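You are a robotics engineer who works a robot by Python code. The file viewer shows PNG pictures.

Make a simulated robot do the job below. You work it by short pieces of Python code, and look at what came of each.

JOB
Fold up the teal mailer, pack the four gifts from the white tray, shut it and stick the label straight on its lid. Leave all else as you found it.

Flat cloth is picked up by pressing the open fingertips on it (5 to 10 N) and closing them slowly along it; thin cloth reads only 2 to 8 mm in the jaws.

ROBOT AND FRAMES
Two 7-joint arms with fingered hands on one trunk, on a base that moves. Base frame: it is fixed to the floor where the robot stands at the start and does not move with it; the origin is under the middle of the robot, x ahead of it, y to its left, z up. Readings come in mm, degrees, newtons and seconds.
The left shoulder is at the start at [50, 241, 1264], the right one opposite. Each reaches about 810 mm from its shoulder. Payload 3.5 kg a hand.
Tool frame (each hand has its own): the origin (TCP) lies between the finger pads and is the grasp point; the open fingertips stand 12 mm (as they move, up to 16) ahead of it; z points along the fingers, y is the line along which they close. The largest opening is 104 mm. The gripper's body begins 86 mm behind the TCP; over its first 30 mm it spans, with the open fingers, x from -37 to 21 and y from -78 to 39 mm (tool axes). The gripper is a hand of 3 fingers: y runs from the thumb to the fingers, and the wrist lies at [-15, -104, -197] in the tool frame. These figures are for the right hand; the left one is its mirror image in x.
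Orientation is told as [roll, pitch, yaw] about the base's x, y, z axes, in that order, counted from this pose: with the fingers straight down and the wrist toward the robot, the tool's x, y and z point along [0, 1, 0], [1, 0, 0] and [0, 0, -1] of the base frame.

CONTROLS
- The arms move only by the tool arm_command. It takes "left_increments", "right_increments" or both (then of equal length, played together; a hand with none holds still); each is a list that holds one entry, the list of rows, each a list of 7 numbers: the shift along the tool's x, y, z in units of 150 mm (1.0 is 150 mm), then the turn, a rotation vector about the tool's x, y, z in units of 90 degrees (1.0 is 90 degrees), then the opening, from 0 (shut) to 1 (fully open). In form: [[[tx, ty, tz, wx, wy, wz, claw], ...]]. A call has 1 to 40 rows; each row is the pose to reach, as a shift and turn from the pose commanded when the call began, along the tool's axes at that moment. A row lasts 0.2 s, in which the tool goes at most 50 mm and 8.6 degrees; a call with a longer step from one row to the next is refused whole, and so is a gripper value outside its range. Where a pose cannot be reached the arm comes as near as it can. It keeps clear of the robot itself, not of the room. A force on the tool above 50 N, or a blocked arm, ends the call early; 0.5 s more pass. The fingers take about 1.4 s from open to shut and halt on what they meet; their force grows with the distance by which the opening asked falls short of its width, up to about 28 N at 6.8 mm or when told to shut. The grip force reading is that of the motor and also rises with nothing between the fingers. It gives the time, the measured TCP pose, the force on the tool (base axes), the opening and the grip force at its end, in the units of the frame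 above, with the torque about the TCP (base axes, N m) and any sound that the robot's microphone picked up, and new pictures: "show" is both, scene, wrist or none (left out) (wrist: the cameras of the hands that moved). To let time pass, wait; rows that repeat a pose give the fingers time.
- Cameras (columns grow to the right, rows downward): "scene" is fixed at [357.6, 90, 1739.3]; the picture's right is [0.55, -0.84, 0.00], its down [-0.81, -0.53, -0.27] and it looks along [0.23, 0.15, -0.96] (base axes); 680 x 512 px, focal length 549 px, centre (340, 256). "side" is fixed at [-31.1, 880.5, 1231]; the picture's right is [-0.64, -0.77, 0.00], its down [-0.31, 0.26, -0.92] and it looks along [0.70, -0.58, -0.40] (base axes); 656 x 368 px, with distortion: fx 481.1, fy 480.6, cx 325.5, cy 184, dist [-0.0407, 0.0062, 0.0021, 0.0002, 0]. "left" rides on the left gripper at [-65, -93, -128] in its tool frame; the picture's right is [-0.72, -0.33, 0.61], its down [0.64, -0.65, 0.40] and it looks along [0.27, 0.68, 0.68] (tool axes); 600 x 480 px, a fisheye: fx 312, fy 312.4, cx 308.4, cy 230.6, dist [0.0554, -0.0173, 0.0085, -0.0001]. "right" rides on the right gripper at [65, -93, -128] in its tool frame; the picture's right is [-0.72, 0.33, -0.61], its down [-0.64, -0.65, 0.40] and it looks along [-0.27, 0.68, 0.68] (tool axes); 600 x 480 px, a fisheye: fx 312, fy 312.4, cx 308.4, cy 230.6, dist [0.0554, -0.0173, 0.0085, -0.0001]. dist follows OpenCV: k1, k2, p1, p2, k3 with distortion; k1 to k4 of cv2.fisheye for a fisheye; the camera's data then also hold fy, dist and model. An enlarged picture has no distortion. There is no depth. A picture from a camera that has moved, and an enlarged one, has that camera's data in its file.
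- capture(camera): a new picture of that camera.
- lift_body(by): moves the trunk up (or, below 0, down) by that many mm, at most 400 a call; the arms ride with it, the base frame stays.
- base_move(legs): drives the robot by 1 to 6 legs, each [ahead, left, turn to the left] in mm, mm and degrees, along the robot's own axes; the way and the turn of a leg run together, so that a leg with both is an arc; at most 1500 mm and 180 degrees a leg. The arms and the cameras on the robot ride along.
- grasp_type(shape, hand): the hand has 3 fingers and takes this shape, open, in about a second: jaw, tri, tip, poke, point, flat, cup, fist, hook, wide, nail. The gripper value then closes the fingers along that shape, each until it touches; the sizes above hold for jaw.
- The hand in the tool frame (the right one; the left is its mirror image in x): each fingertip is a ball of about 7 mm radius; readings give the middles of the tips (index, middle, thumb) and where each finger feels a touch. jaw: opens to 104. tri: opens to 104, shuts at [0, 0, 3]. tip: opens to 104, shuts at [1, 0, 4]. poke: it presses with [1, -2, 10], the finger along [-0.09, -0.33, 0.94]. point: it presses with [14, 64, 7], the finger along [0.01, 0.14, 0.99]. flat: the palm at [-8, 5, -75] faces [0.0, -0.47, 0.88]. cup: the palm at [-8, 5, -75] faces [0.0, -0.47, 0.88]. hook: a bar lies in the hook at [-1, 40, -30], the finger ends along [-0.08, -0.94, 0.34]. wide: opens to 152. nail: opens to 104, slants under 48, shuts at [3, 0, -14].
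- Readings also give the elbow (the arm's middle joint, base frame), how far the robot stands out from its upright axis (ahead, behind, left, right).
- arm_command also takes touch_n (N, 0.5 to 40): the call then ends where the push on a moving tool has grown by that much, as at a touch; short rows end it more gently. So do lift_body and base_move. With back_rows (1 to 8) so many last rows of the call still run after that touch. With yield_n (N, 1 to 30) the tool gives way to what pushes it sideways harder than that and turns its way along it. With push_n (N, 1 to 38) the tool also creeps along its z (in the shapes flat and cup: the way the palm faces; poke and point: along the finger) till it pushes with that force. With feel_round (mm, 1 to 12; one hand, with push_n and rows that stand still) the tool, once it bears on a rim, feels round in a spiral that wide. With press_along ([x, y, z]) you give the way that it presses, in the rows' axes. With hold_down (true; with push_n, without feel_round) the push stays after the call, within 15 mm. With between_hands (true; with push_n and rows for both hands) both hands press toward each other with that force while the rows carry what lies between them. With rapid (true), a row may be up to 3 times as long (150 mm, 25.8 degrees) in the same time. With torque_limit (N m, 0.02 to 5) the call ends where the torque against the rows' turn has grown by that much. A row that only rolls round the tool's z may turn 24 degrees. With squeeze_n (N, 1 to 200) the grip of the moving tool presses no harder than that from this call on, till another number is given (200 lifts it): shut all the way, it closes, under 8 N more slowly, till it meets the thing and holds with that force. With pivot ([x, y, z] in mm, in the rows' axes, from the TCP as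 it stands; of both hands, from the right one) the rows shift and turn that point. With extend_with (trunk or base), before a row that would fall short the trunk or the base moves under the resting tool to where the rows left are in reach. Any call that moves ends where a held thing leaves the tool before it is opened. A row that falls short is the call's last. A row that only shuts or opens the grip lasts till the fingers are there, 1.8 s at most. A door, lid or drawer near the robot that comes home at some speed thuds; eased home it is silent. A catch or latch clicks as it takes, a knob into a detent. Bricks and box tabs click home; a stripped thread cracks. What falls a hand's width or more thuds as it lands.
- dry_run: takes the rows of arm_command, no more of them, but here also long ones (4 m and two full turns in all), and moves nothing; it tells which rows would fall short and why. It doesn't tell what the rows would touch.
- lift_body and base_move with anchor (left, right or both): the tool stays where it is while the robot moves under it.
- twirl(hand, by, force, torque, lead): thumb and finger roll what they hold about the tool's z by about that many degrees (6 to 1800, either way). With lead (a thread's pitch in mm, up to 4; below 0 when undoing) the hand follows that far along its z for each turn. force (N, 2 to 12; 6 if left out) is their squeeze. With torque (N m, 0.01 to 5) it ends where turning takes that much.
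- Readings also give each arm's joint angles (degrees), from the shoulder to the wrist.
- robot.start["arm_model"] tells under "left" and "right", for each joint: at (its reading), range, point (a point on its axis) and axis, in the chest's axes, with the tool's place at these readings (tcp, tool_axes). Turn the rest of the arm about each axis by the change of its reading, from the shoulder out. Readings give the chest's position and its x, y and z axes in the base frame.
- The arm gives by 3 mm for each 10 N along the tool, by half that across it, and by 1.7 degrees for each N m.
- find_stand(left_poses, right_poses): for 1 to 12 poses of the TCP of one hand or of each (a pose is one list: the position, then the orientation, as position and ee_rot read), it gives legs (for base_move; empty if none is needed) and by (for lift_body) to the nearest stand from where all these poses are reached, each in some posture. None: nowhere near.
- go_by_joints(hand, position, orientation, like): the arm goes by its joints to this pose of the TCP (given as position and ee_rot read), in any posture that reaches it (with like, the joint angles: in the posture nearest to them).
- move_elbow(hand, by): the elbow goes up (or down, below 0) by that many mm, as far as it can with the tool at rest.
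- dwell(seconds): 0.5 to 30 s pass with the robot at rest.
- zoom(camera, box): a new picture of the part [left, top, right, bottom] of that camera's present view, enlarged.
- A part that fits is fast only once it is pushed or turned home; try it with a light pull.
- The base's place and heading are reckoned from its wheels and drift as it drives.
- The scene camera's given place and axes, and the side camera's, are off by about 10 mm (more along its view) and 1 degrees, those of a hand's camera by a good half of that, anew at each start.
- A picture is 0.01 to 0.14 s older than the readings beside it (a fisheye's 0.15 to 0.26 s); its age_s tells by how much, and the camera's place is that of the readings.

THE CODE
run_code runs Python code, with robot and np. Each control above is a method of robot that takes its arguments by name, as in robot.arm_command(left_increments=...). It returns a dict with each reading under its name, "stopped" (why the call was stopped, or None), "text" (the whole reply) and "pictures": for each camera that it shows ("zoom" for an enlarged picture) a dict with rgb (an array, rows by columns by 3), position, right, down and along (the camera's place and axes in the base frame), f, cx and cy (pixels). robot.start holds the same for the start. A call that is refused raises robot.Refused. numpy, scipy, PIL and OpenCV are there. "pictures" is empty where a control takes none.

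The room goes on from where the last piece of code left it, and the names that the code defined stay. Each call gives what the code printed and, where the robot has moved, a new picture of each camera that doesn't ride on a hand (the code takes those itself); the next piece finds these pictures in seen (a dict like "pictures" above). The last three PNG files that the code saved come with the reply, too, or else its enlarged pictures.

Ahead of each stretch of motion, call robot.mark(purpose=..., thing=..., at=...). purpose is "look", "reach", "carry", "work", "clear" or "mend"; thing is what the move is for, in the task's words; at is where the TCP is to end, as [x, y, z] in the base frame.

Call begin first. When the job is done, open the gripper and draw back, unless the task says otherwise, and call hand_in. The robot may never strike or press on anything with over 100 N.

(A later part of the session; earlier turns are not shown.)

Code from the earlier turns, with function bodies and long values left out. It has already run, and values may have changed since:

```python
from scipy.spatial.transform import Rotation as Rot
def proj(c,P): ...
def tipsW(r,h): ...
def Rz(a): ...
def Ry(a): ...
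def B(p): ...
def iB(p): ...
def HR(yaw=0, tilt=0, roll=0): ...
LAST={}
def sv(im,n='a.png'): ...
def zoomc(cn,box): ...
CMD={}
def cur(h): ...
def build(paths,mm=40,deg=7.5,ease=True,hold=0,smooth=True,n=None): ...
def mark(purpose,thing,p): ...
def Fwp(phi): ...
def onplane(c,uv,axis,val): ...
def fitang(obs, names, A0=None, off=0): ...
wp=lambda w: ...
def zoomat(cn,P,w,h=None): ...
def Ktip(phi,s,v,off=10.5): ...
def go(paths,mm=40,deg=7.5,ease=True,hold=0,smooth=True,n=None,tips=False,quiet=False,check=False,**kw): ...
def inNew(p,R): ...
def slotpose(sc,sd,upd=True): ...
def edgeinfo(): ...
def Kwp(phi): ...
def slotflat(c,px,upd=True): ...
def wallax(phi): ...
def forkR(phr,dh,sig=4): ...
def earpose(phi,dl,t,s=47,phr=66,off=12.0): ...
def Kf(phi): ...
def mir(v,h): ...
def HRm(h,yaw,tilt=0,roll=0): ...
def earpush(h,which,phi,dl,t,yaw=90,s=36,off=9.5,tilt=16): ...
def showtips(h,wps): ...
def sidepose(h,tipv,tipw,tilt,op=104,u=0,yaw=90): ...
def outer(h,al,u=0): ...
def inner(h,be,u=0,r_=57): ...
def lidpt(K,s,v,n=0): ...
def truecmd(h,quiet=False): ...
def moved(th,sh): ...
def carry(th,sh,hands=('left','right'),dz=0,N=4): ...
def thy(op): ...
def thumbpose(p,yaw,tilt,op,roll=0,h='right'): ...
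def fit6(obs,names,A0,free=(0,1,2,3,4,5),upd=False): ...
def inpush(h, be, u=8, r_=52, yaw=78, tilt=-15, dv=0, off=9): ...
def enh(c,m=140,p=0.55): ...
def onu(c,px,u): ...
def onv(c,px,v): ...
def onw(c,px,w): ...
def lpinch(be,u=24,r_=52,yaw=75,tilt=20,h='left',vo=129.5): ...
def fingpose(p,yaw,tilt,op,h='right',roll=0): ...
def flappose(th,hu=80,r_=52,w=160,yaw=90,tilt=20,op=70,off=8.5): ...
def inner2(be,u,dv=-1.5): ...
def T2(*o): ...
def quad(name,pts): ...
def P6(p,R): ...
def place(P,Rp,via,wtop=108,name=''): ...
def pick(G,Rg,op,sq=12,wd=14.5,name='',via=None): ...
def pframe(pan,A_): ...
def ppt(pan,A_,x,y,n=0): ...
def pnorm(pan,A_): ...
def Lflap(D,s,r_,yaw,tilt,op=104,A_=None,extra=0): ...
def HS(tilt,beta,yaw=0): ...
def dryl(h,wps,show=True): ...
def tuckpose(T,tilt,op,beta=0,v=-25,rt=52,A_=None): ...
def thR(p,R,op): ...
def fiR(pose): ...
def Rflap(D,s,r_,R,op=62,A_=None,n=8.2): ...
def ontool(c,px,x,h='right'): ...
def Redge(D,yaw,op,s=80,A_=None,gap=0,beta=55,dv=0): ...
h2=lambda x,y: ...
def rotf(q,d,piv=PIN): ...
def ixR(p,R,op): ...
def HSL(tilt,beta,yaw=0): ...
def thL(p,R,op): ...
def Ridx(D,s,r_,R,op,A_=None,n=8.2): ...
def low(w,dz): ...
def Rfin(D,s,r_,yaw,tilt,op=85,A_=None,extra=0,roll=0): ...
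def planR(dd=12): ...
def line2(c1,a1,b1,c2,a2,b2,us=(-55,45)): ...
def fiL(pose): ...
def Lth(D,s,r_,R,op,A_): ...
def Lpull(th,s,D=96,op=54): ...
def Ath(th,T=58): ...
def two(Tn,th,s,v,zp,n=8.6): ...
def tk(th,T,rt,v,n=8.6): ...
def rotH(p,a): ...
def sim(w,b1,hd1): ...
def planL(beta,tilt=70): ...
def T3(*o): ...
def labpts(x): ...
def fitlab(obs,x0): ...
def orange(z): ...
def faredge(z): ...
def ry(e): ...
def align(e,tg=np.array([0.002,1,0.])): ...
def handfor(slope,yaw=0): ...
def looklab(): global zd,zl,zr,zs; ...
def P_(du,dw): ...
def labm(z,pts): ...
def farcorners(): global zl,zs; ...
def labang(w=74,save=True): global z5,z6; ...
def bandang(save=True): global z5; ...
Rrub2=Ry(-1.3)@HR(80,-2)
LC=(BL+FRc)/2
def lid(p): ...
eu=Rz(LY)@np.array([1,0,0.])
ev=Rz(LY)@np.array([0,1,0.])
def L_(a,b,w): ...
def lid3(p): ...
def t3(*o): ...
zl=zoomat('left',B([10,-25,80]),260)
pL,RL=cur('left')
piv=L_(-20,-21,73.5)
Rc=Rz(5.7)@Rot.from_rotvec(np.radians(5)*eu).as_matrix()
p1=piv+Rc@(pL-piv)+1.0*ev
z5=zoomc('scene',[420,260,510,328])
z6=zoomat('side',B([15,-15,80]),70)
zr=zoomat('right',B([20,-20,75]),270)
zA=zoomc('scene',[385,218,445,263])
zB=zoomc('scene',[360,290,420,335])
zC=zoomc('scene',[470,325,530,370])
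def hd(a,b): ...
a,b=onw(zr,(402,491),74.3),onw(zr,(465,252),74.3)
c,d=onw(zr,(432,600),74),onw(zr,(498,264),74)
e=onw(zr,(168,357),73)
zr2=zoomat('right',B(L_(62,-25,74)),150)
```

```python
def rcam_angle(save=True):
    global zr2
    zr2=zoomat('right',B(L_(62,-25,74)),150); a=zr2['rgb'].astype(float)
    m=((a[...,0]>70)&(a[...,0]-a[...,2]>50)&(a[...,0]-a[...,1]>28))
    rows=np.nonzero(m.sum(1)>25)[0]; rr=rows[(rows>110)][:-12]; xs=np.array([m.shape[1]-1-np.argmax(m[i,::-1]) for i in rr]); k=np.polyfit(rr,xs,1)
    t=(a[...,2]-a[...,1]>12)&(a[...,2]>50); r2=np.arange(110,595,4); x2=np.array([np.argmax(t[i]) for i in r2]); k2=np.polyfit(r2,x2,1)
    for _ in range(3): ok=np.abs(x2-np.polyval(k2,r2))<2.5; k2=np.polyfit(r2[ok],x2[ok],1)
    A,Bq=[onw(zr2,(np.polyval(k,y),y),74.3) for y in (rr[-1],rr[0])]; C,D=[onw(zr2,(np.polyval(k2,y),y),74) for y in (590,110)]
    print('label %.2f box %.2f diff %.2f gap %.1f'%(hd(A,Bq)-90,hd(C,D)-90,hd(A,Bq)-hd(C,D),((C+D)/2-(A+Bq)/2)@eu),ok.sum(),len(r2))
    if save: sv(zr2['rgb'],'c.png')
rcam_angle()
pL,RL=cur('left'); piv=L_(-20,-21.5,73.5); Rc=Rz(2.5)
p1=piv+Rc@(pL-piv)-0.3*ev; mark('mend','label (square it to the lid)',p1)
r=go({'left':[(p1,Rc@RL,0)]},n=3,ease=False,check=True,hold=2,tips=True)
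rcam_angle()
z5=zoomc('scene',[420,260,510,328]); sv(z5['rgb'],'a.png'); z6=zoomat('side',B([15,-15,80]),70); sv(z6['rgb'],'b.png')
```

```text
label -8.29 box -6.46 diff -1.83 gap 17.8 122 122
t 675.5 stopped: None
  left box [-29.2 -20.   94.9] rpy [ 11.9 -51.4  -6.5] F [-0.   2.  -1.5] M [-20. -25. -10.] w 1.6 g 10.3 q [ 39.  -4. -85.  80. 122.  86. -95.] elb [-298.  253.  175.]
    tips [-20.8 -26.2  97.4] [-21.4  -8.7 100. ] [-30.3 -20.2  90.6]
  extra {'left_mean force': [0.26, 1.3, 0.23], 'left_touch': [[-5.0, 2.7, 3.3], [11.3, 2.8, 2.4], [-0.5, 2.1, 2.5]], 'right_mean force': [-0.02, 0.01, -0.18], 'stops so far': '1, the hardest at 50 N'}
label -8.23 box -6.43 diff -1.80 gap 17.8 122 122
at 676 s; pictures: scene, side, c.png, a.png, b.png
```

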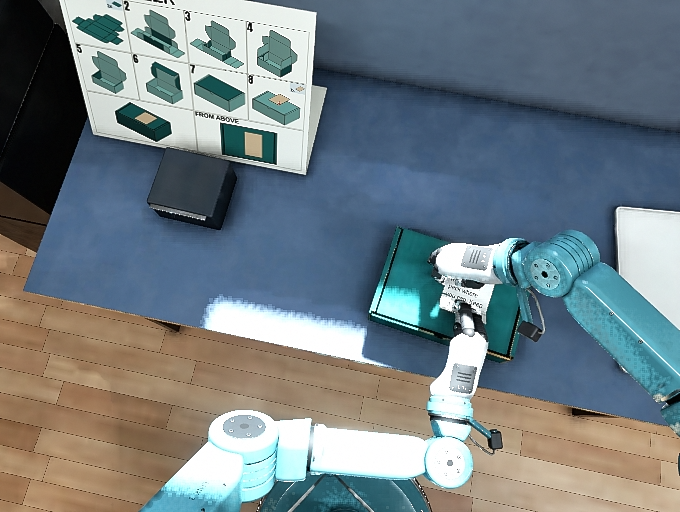

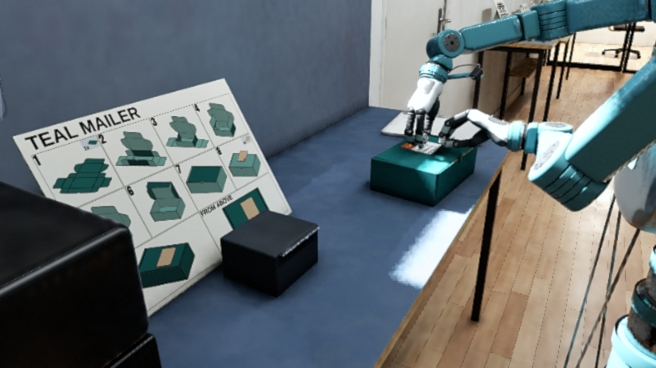

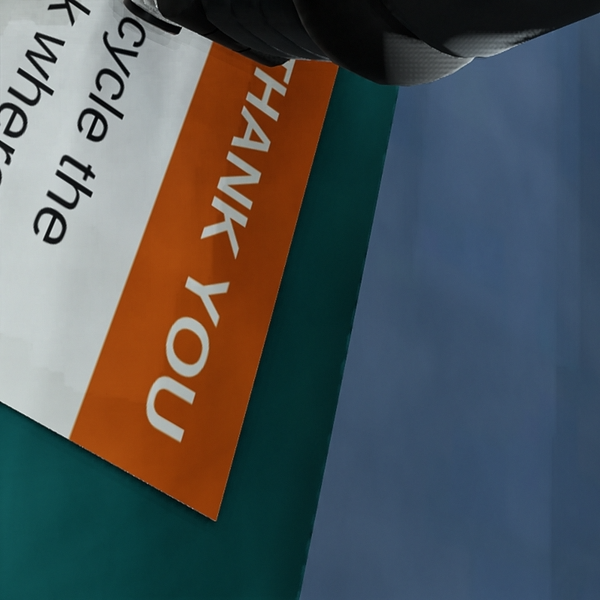

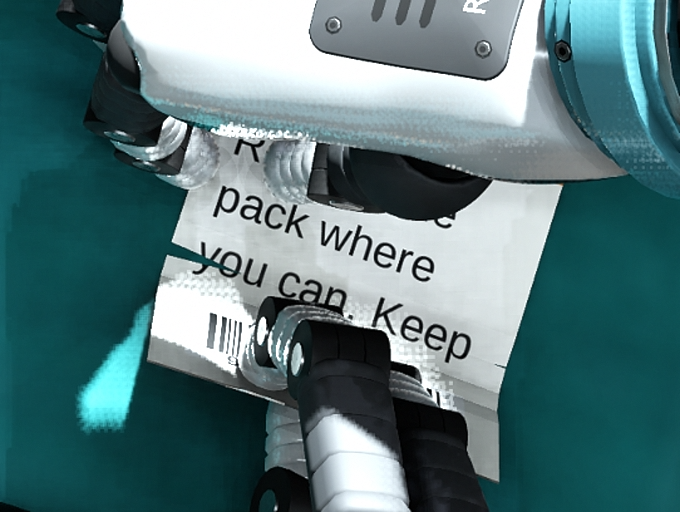

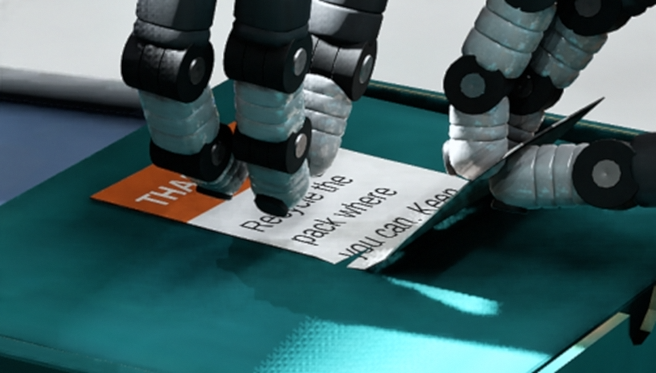

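```python
Rp=Rz(-6)@Rrub2; pR,RR=cur('right')
pc=L_(6,-23.5,87); mark('work','label (hold it down while the left lets go)',pc)
r=go({'right':[(L_(7,-20,94),Rp,8),(pc,Rp,8)]},mm=9,check=True,tips=True)
r=go({'right':[(pc,Rp,8)]},n=6,ease=False,push_n=7,hold_down=True,tips=True)
rcam_angle(False)
pL,RL=cur('left'); p1=pL+np.array([0,0,3.])-2*eu+0.7*ev; mark('clear','label (let go of its near end)',p1)
r=go({'left':[(p1,RL,14)]},n=4,ease=False,hold=3,check=True,tips=True)
z6=zoomat('side',B([-15,-15,85]),70); sv(z6['rgb'],'a.png'); zr=zoomat('right',B([-15,-20,80]),220); sv(zr['rgb'],'b.png'); zl=zoomat('left',B([-25,-20,82]),240); sv(zl['rgb'],'c.png')
```

```text
t 677.0 stopped: None
  right box [ 16.4 -27.7  87. ] rpy [-1.2  1.7 74.2] F [-0.3  0.9  0.4] M [-35.  -8.  20.] w 6.3 g 0.1 q [ 81.  31. -91.  80.  96. -47. -34.] elb [-194. -312.  348.]
    tips [ 13.1 -15.2  82.5] [ 29.2 -21.5  82.6] [ 13.7 -39.2  84.5]
  extra {'left_touch': [[-5.8, 1.6, 3.0], [11.4, 2.2, 3.4], [-1.0, 2.4, 2.6]], 'stops so far': '1, the hardest at 50 N'}
t 678.5 stopped: None
  right box [ 17.1 -25.5  84.4] rpy [-1.3  1.4 74.1] F [ 0.6 -0.1  6.9] M [84. 55.  0.] w 10.2 g 0.1 q [ 80.  31. -91.  79.  96. -46. -35.] elb [-199. -310.  347.]
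    tips [ 13.9 -14.6  79.3] [ 29.9 -19.3  80.1] [ 14.1 -36.7  82.6]
  extra {'left_mean force': [0.41, 0.67, -0.92], 'left_touch': [[-5.6, 1.4, 2.7], [10.8, 2.5, 3.0], [-1.1, 2.0, 3.3]], 'right_mean force': [-0.14, 0.12, 5.72], 'right_still pressing with': 7, 'right_touch': [[9.6, 10.9, 11.4], None, None], 'stops so far': '1, the hardest at 50 N'}
label 5.64 box -6.38 diff 12.02 gap 20.0 75 122
t 681.0 stopped: None
  left box [-31.7 -19.5  97.9] rpy [ 11.9 -51.4  -6.5] F [ 0.4 -0.6  0.6] M [  6. -13.  20.] w 15.3 g 0.1 q [ 38.  -4. -85.  81. 122.  86. -96.] elb [-297.  253.  172.]
    tips [-19.3 -25.  105. ] [-20.4  -8.4 107.9] [-39.  -17.7  83.9]
  extra {'left_mean force': [0.6, -0.85, -0.48], 'left_touch': [None, None, [-0.3, -7.9, 1.5]], 'right_mean force': [0.18, -0.4, 6.39], 'right_still pressing with': 7, 'right_touch': [[10.0, 12.9, 11.6], None, None], 'stops so far': '1, the hardest at 50 N'}
at 681 s; pictures: scene, side, a.png, b.png, c.png
```

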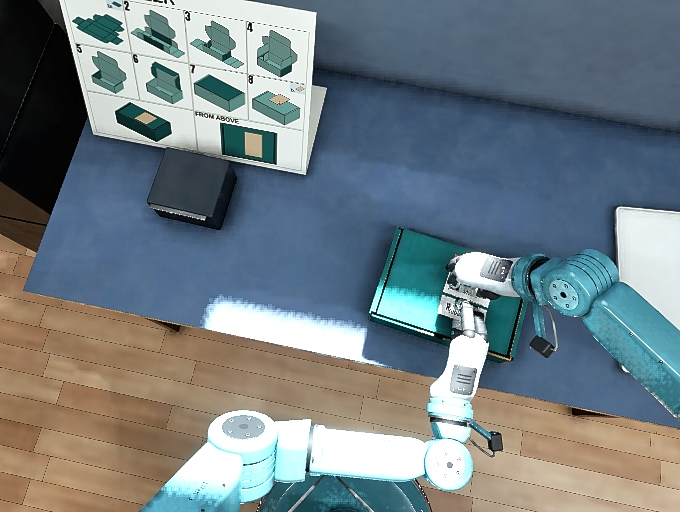

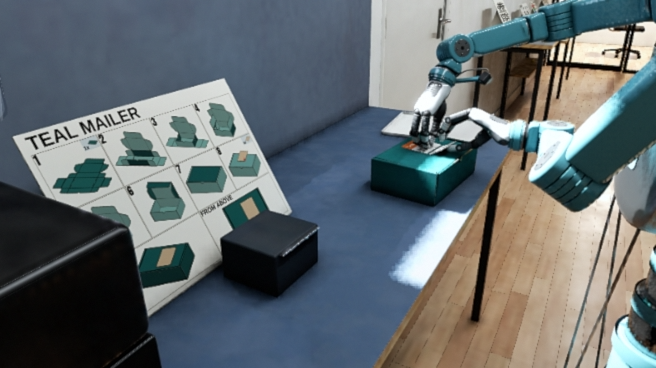

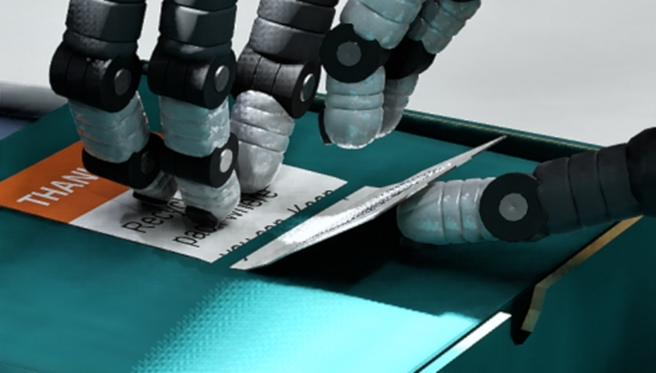

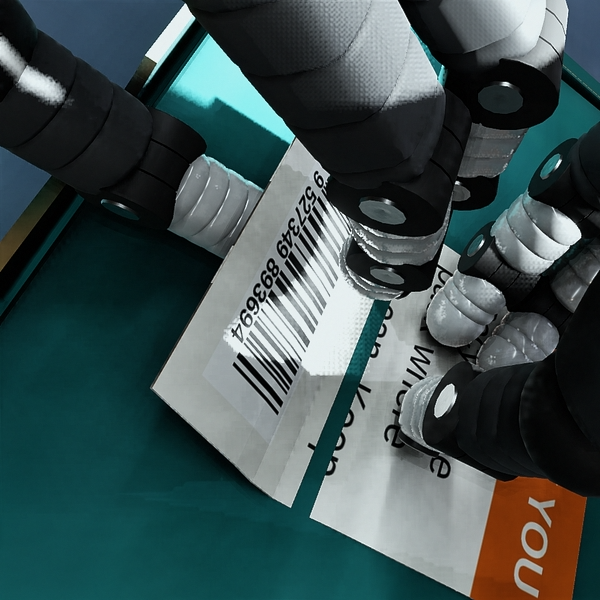

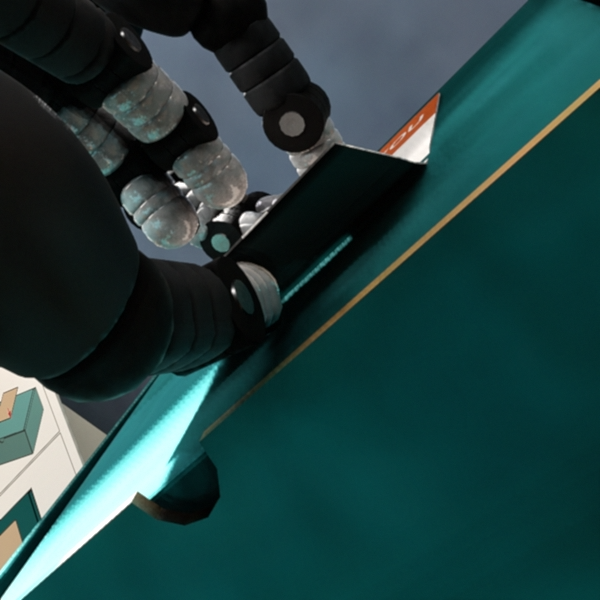

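```python
pL,RL=cur('left'); th0=pL+RL@np.array([0,-(14/2+7.6),3.0]); print(th0)
def pit(a): return Rot.from_rotvec(np.radians(a)*ev).as_matrix()
wl=[thL(th0-7*eu+[0,0,0.5],pit(7)@RL,14),thL(th0-16*eu+[0,0,2.5],pit(15)@RL,14)]
mark('clear','label (slip the thumb out)',wl[-1][0])
r=go({'left':wl},n=8,ease=False,hold=2,check=True,tips=True,touch_n=4.5)
z6=zoomat('side',B([-20,-15,85]),70); sv(z6['rgb'],'a.png'); zr=zoomat('right',B([-20,-20,80]),220); sv(zr['rgb'],'b.png'); zs=zoomc('scene',[360,215,560,365]); sv(zs['rgb'],'c.png')
```

```text
[-38.8 -16.9  84.6]
t 683.2 stopped: None
  left box [-43.5 -16.5  96.9] rpy [ 11.8 -36.5  -6.5] F [-0.9  0.4  0.2] M [-12.  26. -30.] w 15.1 g 0.0 q [  44.   -3.  -84.   90.  142.   92. -105.] elb [-274.  263.  187.]
    tips [-29.7 -22.3 100.4] [-30.   -5.7 104. ] [-54.1 -14.4  85.3]
  extra {'left_mean force': [0.25, 0.32, -0.04], 'right_mean force': [-0.21, -0.02, 7.1], 'right_still pressing with': 7, 'right_touch': [[9.9, 11.7, 12.8], None, None], 'stops so far': '1, the hardest at 50 N'}
at 683 s; pictures: scene, side, a.png, b.png, c.png
```

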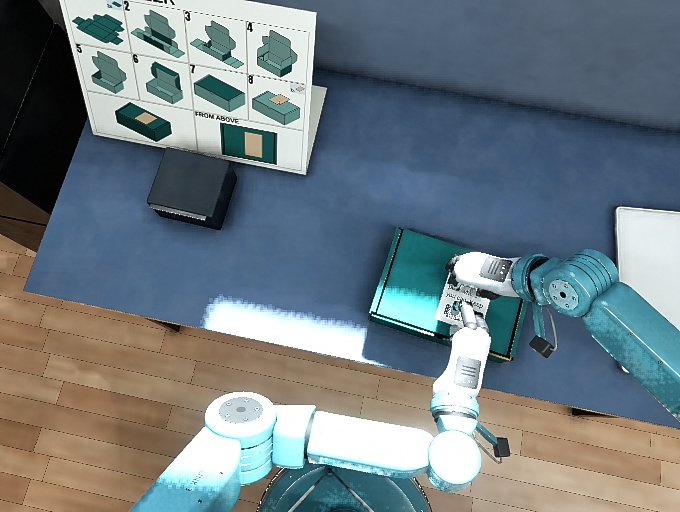

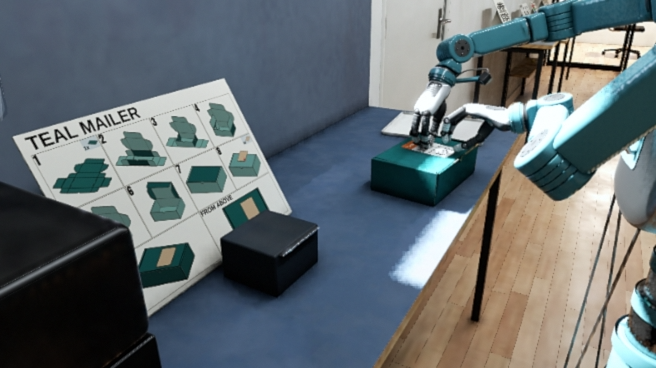

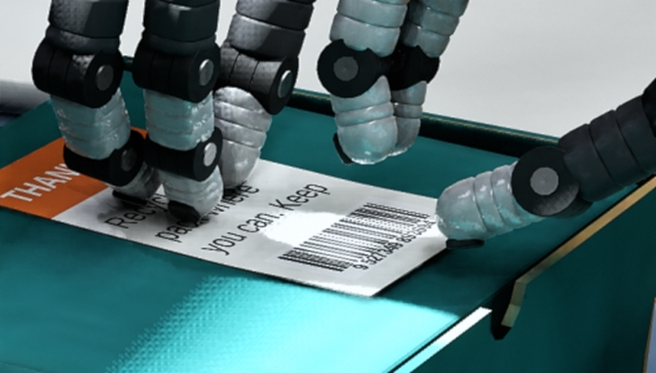

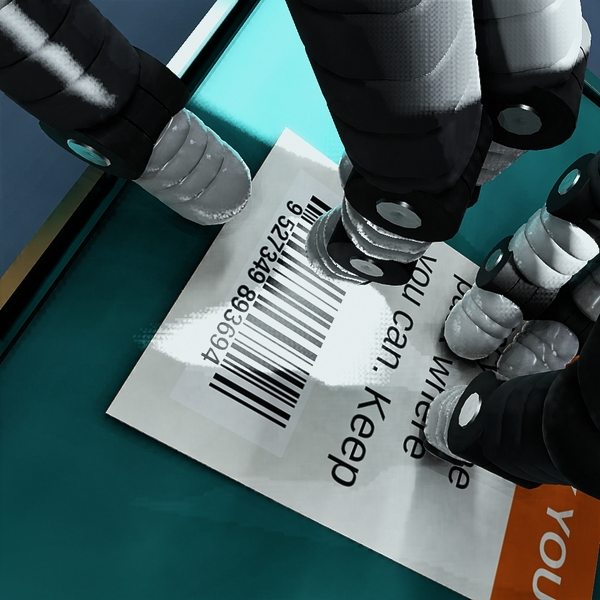

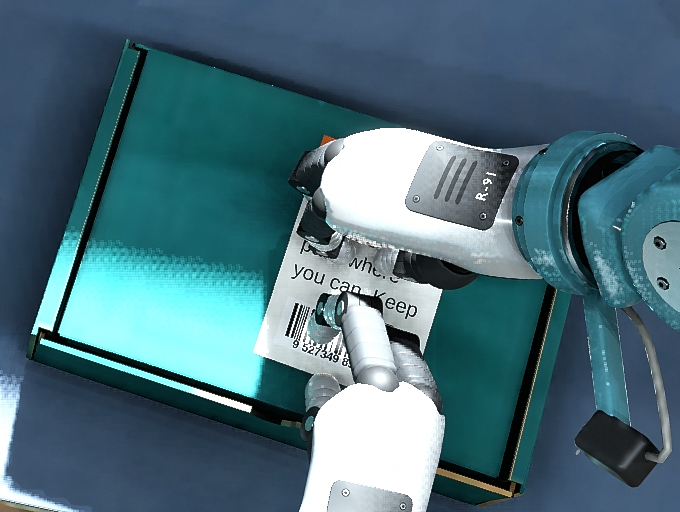

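```python
pL,RL=cur('left')
Rend=HSL(42,0,0)
wl=[(pL+np.array([-12,2,26]),RL,22),((-105,80,175),Rend,60),((-150,210,215),Rend,95)]
dryl('left',wl)
mark('clear','left hand',wl[-1][0])
r=go({'left':wl},mm=32,deg=6,check=True,tips=True)
z5=zoomc('scene',[410,240,530,330]); sv(z5['rgb'],'a.png'); z6=zoomat('side',B([5,-20,78]),70); sv(z6['rgb'],'b.png'); zr=zoomat('right',B([5,-25,74]),300); sv(zr['rgb'],'c.png')
```

```text
3 left hand would fall short: row 2, 3 (row 2: the arm would meet the robot's body; short by 37.0 mm and 3.0 degrees; the last pose is in reach with the trunk moved by 100.0 mm; with extend_with the robot looks for a place from whic
Traceback (most recent call last):
  File "code303", line 6, in <module>
    r=go({'left':wl},mm=32,deg=6,check=True,tips=True)
  File "code40", line 6, in go
    if 'every row' not in t: raise RuntimeError(t)
                             ^^^^^^^^^^^^^^^^^^^^^
RuntimeError: left hand would fall short: row 5, 6, 7, 8, 9, 10, 11 (row 5: the arm would meet the robot's body; short by 33.0 mm and 3.0 degrees; the last pose is in reach with the trunk moved by 100.0 mm; with extend_with the robot looks for a place from which the rows are in reach)
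at 683 s; pictures: scene, side
```

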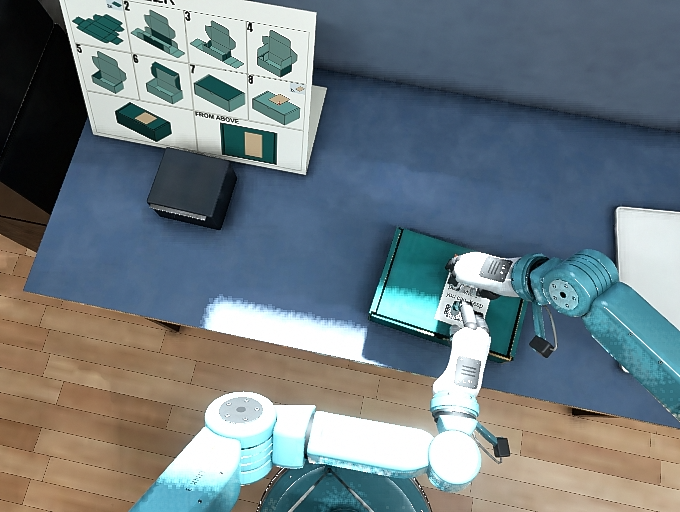

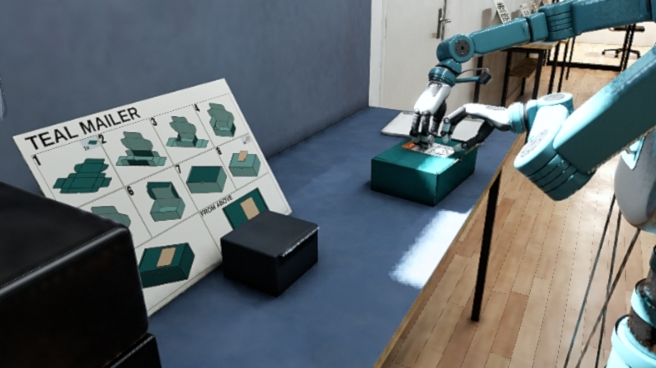

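```python
pL,RL=cur('left'); Rend=HSL(60,0,0)
wl=[(pL+np.array([-10,3,24]),pit(-4)@RL,20),((-68,80,160),HSL(52,-3,0),55),((-70,230,190),Rend,95)]
out,_=build({'left':wl},30,6); print(robot.dry_run(**out)['text'].split('\n')[0])
mark('clear','left hand',wl[-1][0])
r=go({'left':wl},mm=30,deg=6,check=True,tips=True)
z5=zoomc('scene',[410,240,530,330]); sv(z5['rgb'],'a.png'); z6=zoomat('side',B([5,-20,78]),70); sv(z6['rgb'],'b.png'); zr=zoomat('right',B([5,-25,74]),300); sv(zr['rgb'],'c.png')
```

```text
every row is in reach
t 685.9 stopped: None
  left box [-72.9 230.5 190.9] rpy [ -0.6 -59.9   0.3] F [-0.2 -0.2  0.5] M [ -7. -19. -10.] w 94.8 g 0.1 q [ 44.  51. -92. 133. 119.  88. -82.] elb [-326.  518.  254.]
    tips [-41.8 225.4 234. ] [-42.3 241.5 235.1] [-97.9 229.6 141.6]
  extra {'right_still pressing with': 7, 'right_touch': [[9.6, 12.2, 11.4], None, None], 'stops so far': '1, the hardest at 50 N'}
at 686 s; pictures: scene, side, a.png, b.png, c.png
```

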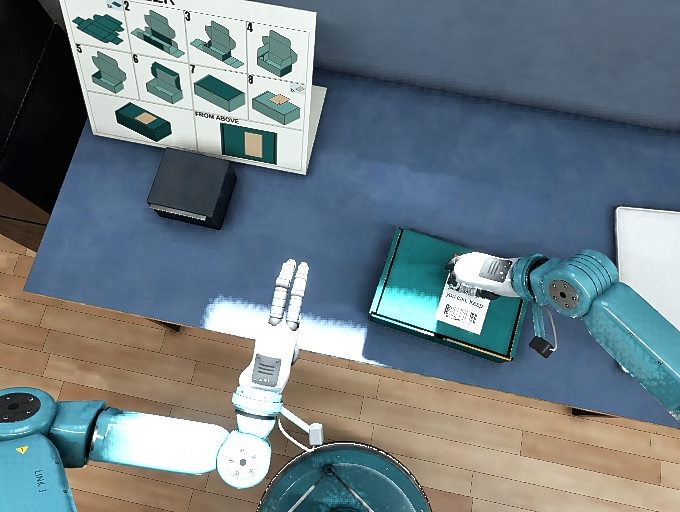

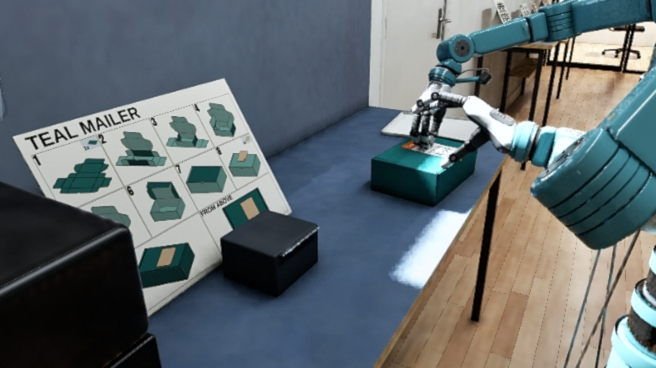

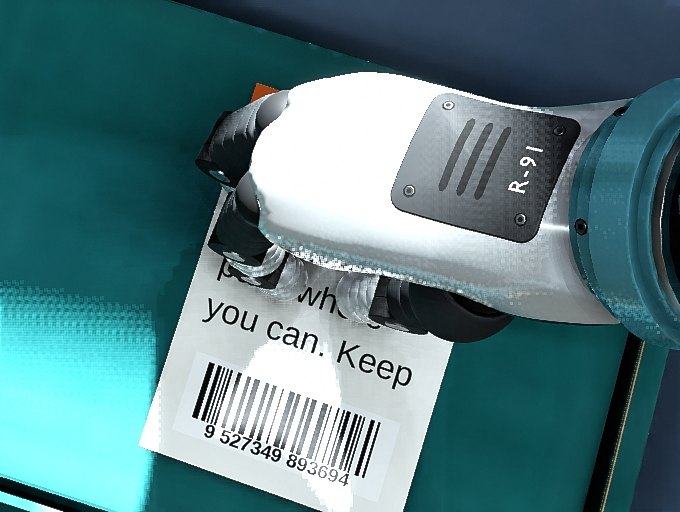

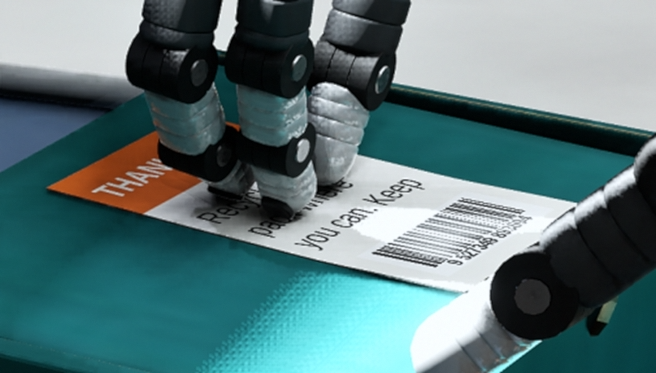

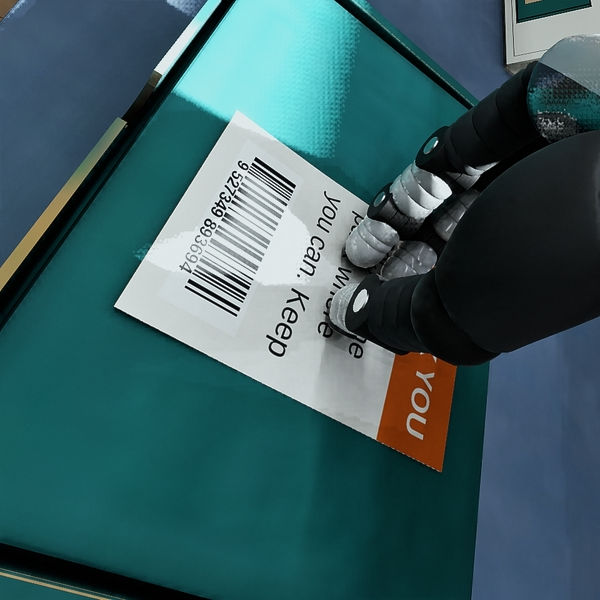

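```python
sFL,sNL=onw(z5,(257,83),74.5),onw(z5,(139,446),72); rNL,rNR,rFR=onw(zr,(238,110),71.5),onw(zr,(114,307),71.5),onw(zr,(443,473),74.3)
print('scene',lid3(sFL),lid3(sNL),hd(sNL,sFL)); print('right',lid3(rNL),lid3(rNR),lid3(rFR),hd(rNR,rFR),hd(rNR,rNL)-90)
print('tri NL',t3((z5,(139,446)),(zr,(238,110))),'FL',t3((z5,(257,83)),(z6,(47,188))))
r=LAST['r']; T=[iB(t) for t in tipsW(r,'right')]; print('tips',[lid3(t) for t in T],lid3(iB(r['right_position'])),r['right_ft_force'])
for t in T: print(proj(z5,B(t)).round())
b1,b2=onw(z5,(173,0),74),onw(z5,(520,104),74); print('back',hd(b2,b1)-90,lid3(b1),lid3(b2))
```

```text
scene [58.1 13.  74.5] [-56.1  16.2  72. ] -7.34
right [-52.5  18.1  71.5] [-55.6 -59.1  71.5] [ 59.4 -63.6  74.3] -7.93 -8.010000000000005
tri NL (array([-54.5,  16.3,  73.1]), [1.8, 1.8]) FL (array([57.5, 13.2, 75.8]), [0.2, 0.1])
tips [array([  3.1, -12.2,  81.5]), array([ 19.5, -15. ,  82. ]), array([  5.3, -35.6,  82.3])] [  7.2 -23.7  85.6] [-2.5, 0.4, 7.6]
[[296. 277.]]
[[321. 228.]]
[[378. 295.]]
back -4.980000000000004 [75.2 43.3 74. ] [ 76.5 -62.1  74. ]
at 686 s; pictures: none, as the robot has not moved
```

```python
Cl=L_(1.5,-23,0); la=Rz(-7.5)@np.array([1,0,0.]); lb=Rz(-7.5)@np.array([0,1,0.])
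CMD['right']=truecmd('right'); pR,RR=cur('right'); w0=pR[2]+0.8-0.0233*((pR-Cl)@la)
def A_(a,b): p=Cl+a*la+b*lb; p[2]=w0+0.0233*a; return p
R3=Ry(-1.3)@HR(88.5,-0.7)
wr=[(A_(24,-6),Ry(-1.3)@HR(82,-1.3),13),(A_(41,-14),R3,16)]
mark('work','label (rub it down)',A_(-44,15))
r=go({'right':wr},mm=7,hold=1,push_n=5,hold_down=True,check=True,tips=True)
z5=zoomc('scene',[360,215,560,365]); sv(z5['rgb'],'a.png'); z6=zoomat('side',B([30,-25,78]),70); sv(z6['rgb'],'b.png'); zr=zoomat('right',B([25,-30,74]),300); sv(zr['rgb'],'c.png')
```

```text
right 8 res 0.2 true cmd [ 16.5 -27.   81.3] [-1.3  1.8 73.9]
t 688.0 stopped: None
  right box [ 48.6 -43.1  85.8] rpy [-1.2  0.7 88.7] F [-1.2  0.3  5. ] M [-14.  48. -40.] w 16.5 g 0.1 q [ 79.  23. -83.  57. 109. -61. -67.] elb [-186. -270.  336.]
    tips [ 43.5 -29.6  81.8] [ 59.6 -27.9  82.6] [ 47.2 -56.4  82.7]
  extra {'right_still pressing with': 5, 'right_touch': [[10.0, 14.8, 12.4], [-7.1, 13.4, 11.8], [4.8, -17.2, 11.7]], 'stops so far': '1, the hardest at 50 N'}
at 688 s; pictures: scene, side, a.png, b.png, c.png
```

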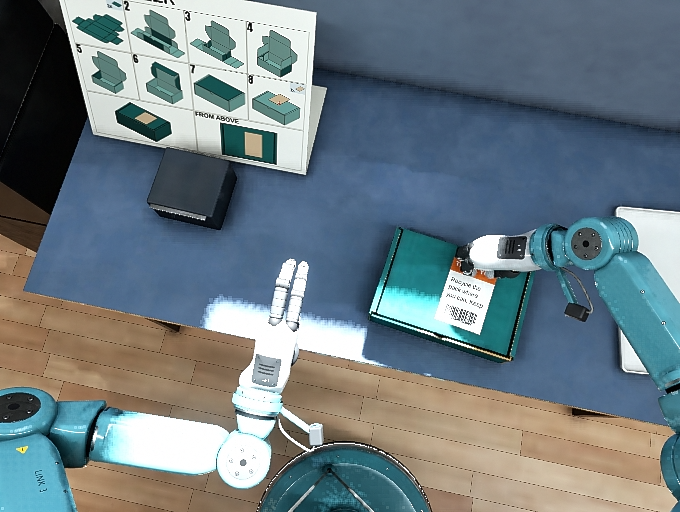

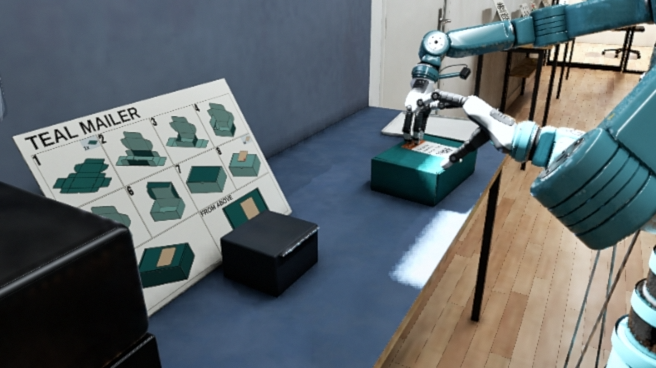

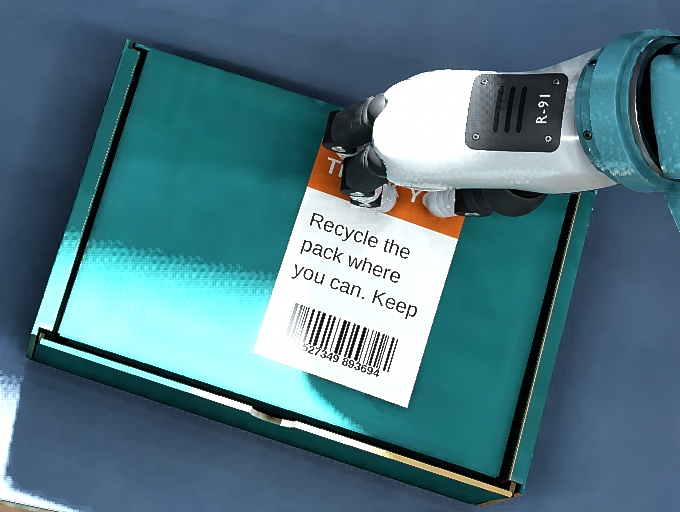

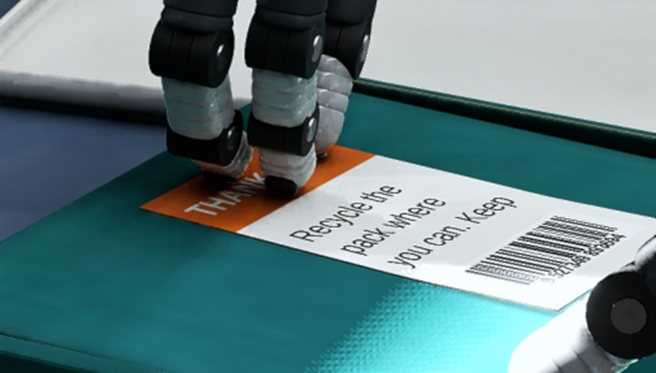

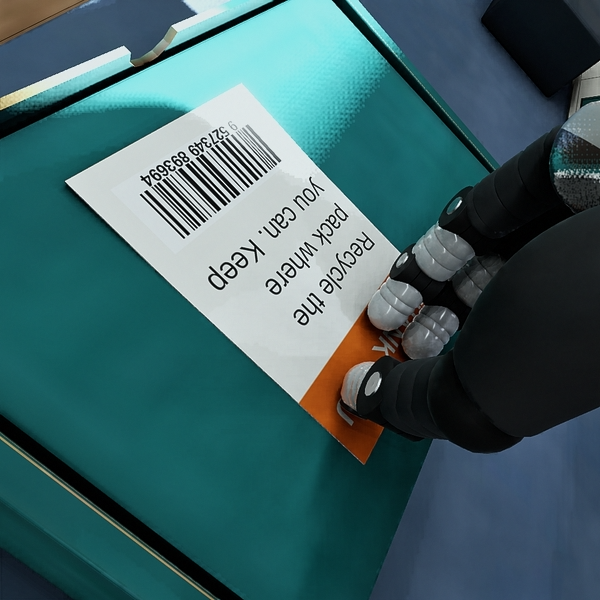

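```python
CMD['right']=truecmd('right'); pR,RR=cur('right'); w0=pR[2]-0.0233*((pR-Cl)@la)
wr=[(A_(20,-14.5),R3,16),(A_(-25,-14.5),R3,16),(A_(-42,-14.5),R3,16),(A_(-45,-12),R3,16),(A_(-45,-1),R3,16),(A_(-40,1),R3,16),(A_(-20,1),R3,16),(A_(25,1),R3,16),(A_(41,1),R3,16)]
r=go({'right':wr},mm=8,push_n=5,hold_down=True,check=True,tips=True)
z5=zoomc('scene',[360,215,560,365]); sv(z5['rgb'],'a.png'); z6=zoomat('side',B([15,-25,78]),70); sv(z6['rgb'],'b.png'); zr=zoomat('right',B([15,-30,74]),300); sv(zr['rgb'],'c.png')
```

```text
right 8 res 0.3 true cmd [ 49.7 -44.5  83.9] [-1.3  0.6 88.5]
t 693.5 stopped: None
  right box [ 50.8 -26.7  86.5] rpy [-1.1  0.6 88.7] F [-1.9 -0.   5. ] M [39. 49.  0.] w 14.0 g 0.1 q [ 77.  20. -80.  55. 106. -63. -66.] elb [-183. -259.  330.]
    tips [ 45.6 -13.3  82.6] [ 61.8 -11.5  83.3] [ 51.  -42.7  83.5]
  extra {'right_still pressing with': 5, 'right_touch': [[10.2, 15.7, 12.4], None, [2.6, -18.7, 11.9]], 'stops so far': '1, the hardest at 50 N'}
at 693 s; pictures: scene, side, a.png, b.png, c.png
```

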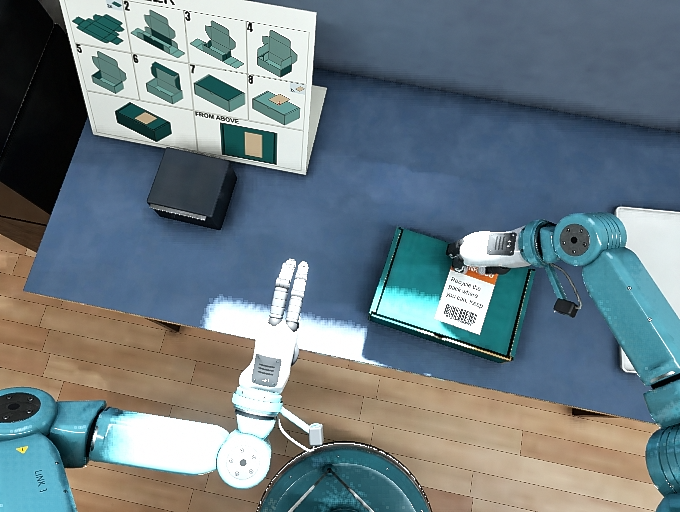

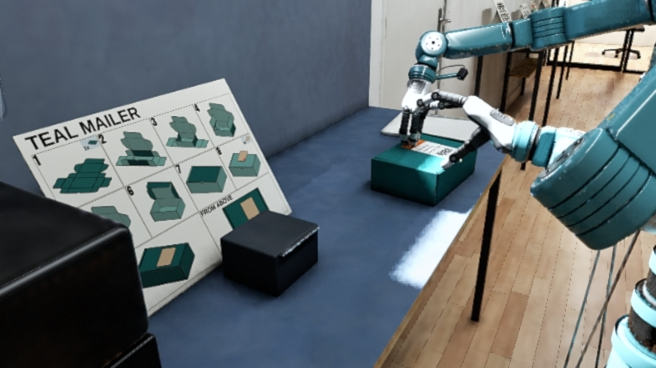

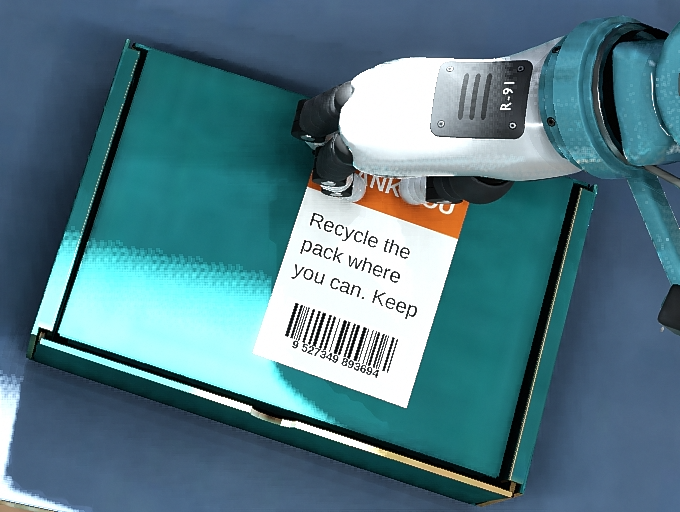

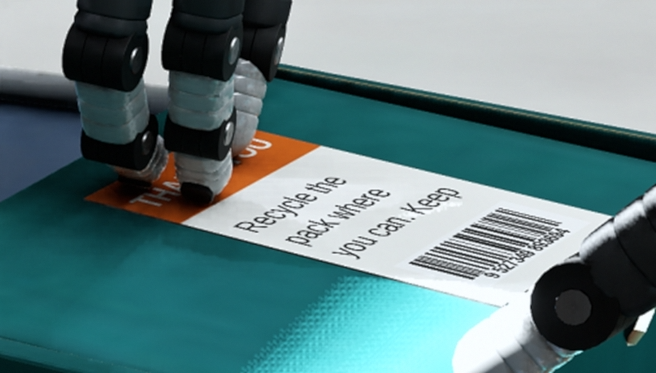

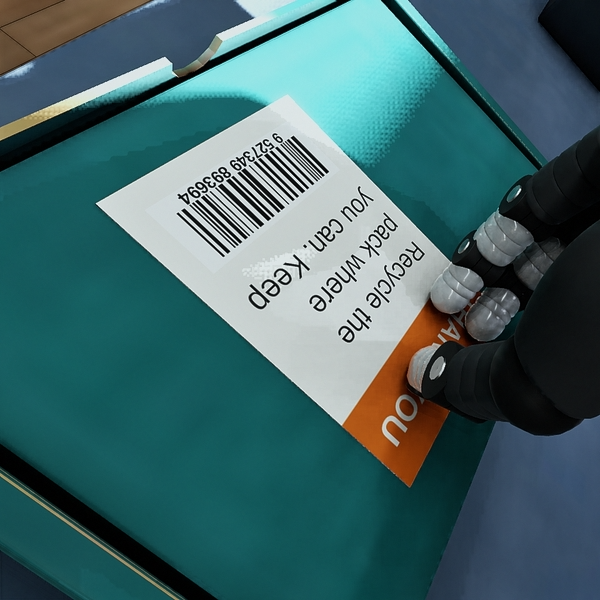

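```python
CMD['right']=truecmd('right'); pR,RR=cur('right'); w0=pR[2]-0.0233*((pR-Cl)@la)
wr=[(A_(43,4),R3,16),(A_(43,13.5),R3,16),(A_(39,16),R3,16),(A_(20,16),R3,16),(A_(-25,16),R3,16),(A_(-45,16),R3,16)]
r=go({'right':wr},mm=8,hold=1,push_n=5,check=True,tips=True)
z5=zoomc('scene',[360,215,560,365]); sv(z5['rgb'],'a.png'); z6=zoomat('side',B([15,-25,78]),70); sv(z6['rgb'],'b.png'); zr=zoomat('right',B([5,-30,74]),330); sv(zr['rgb'],'c.png')
```

```text
right 7 res 0.2 true cmd [ 51.7 -29.3  83.4] [-1.3  0.7 88.4]
t 697.1 stopped: None
  right box [-31.2  -2.1  84.2] rpy [-1.4  0.5 88.6] F [1.4 1.1 4.8] M [ 60. -11. -20.] w 15.9 g 0.0 q [ 74.  31. -83.  85.  95. -54. -44.] elb [-205. -311.  322.]
    tips [-36.2  13.1  79.4] [-19.7  13.7  80.7] [-31.  -18.   81.2]
  extra {'right_touch': [[9.5, 16.2, 11.7], [-7.2, 13.4, 11.4], [3.2, -19.1, 11.8]], 'stops so far': '1, the hardest at 50 N'}
at 697 s; pictures: scene, side, a.png, b.png, c.png
```

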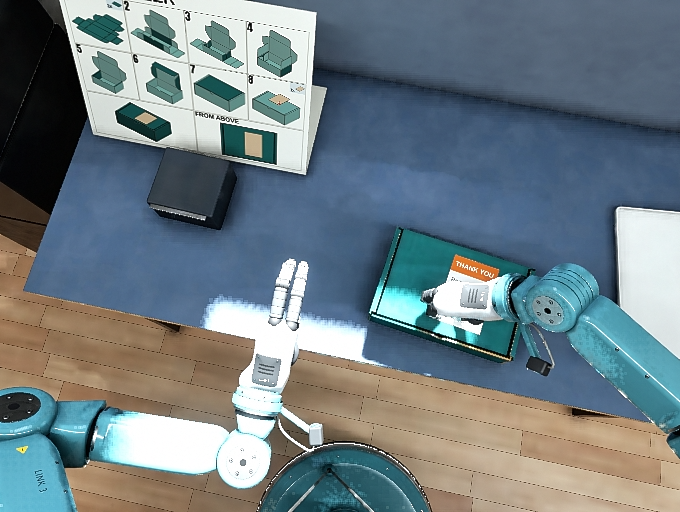

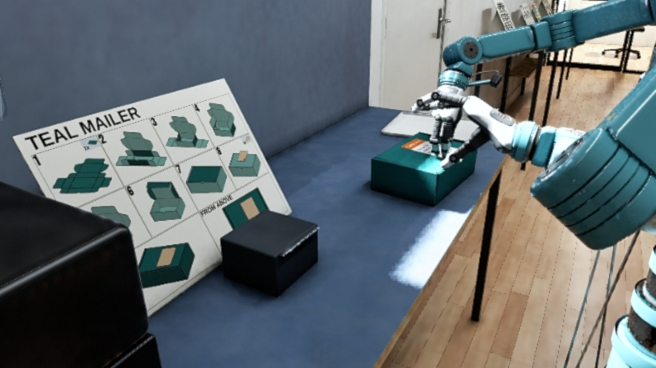

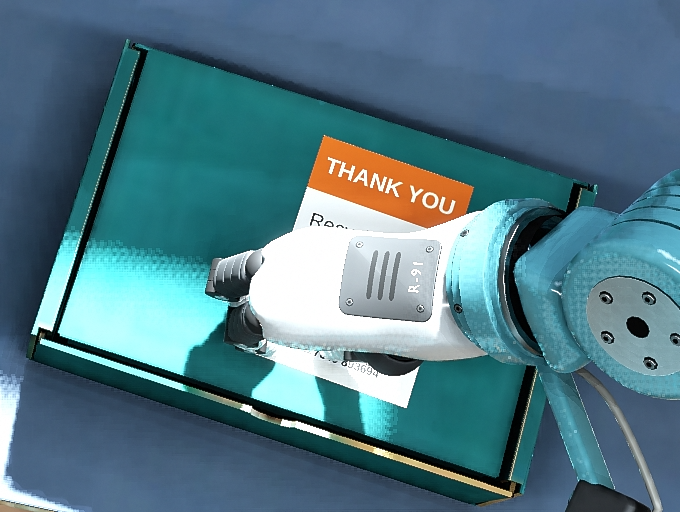

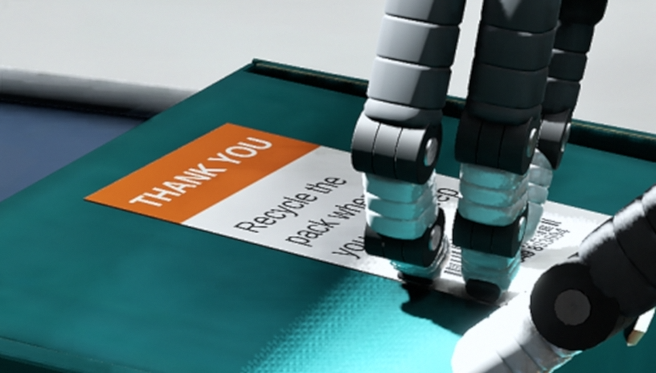

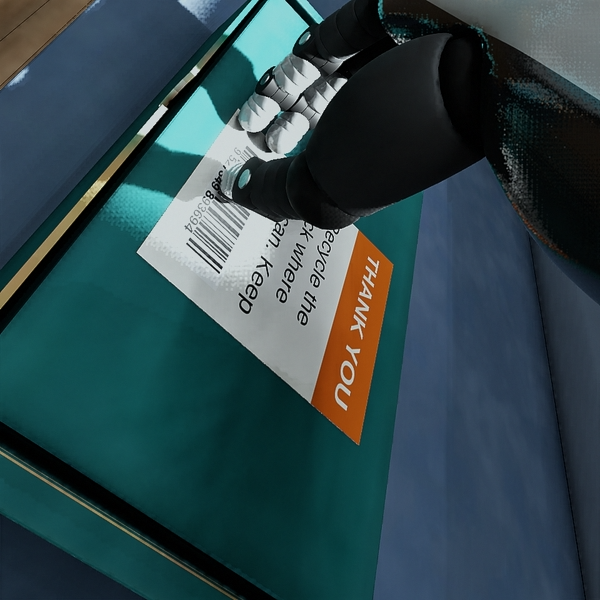

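```python
CMD['right']=truecmd('right'); pR,RR=cur('right')
wr=[(pR+np.array([0,0,22]),RR,18),((-50,-80,165),HR(82,8),55),((-70,-220,215),HR(72,18),95)]
out,_=build({'right':wr},26,6); print(robot.dry_run(**out)['text'].split('\n')[0])
mark('clear','right hand',wr[-1][0])
r=go({'right':wr},mm=26,deg=6,check=True,hold=2,tips=True)
z5=zoomc('scene',[355,212,555,372]); sv(z5['rgb'],'a.png'); z6=zoomat('side',B([10,0,55]),125); sv(z6['rgb'],'b.png'); zr=zoomat('right',B([10,-10,70]),260); sv(zr['rgb'],'c.png')
```

```text
right 8 res 0.2 true cmd [-31.6  -3.2  81.8] [-1.3  0.6 88.5]
every row is in reach
t 700.4 stopped: None
  right box [ -69.3 -219.1  217. ] rpy [  0.  -17.8  72. ] F [ 0.8 -0.1 -1.3] M [-34.  23. -10.] w 94.9 g 0.1 q [ 65.  75. -62. 102. 129. -56. -64.] elb [-370. -465.  385.]
    tips [ -59.  -169.6  227.4] [ -42.6 -172.9  230.7] [ -84.5 -269.   197.1]
  extra {'left_mean force': [-0.41, 0.05, 0.13], 'right_mean force': [-0.19, 0.15, 0.32], 'stops so far': '1, the hardest at 50 N'}
at 700 s; pictures: scene, side, a.png, b.png, c.png
```

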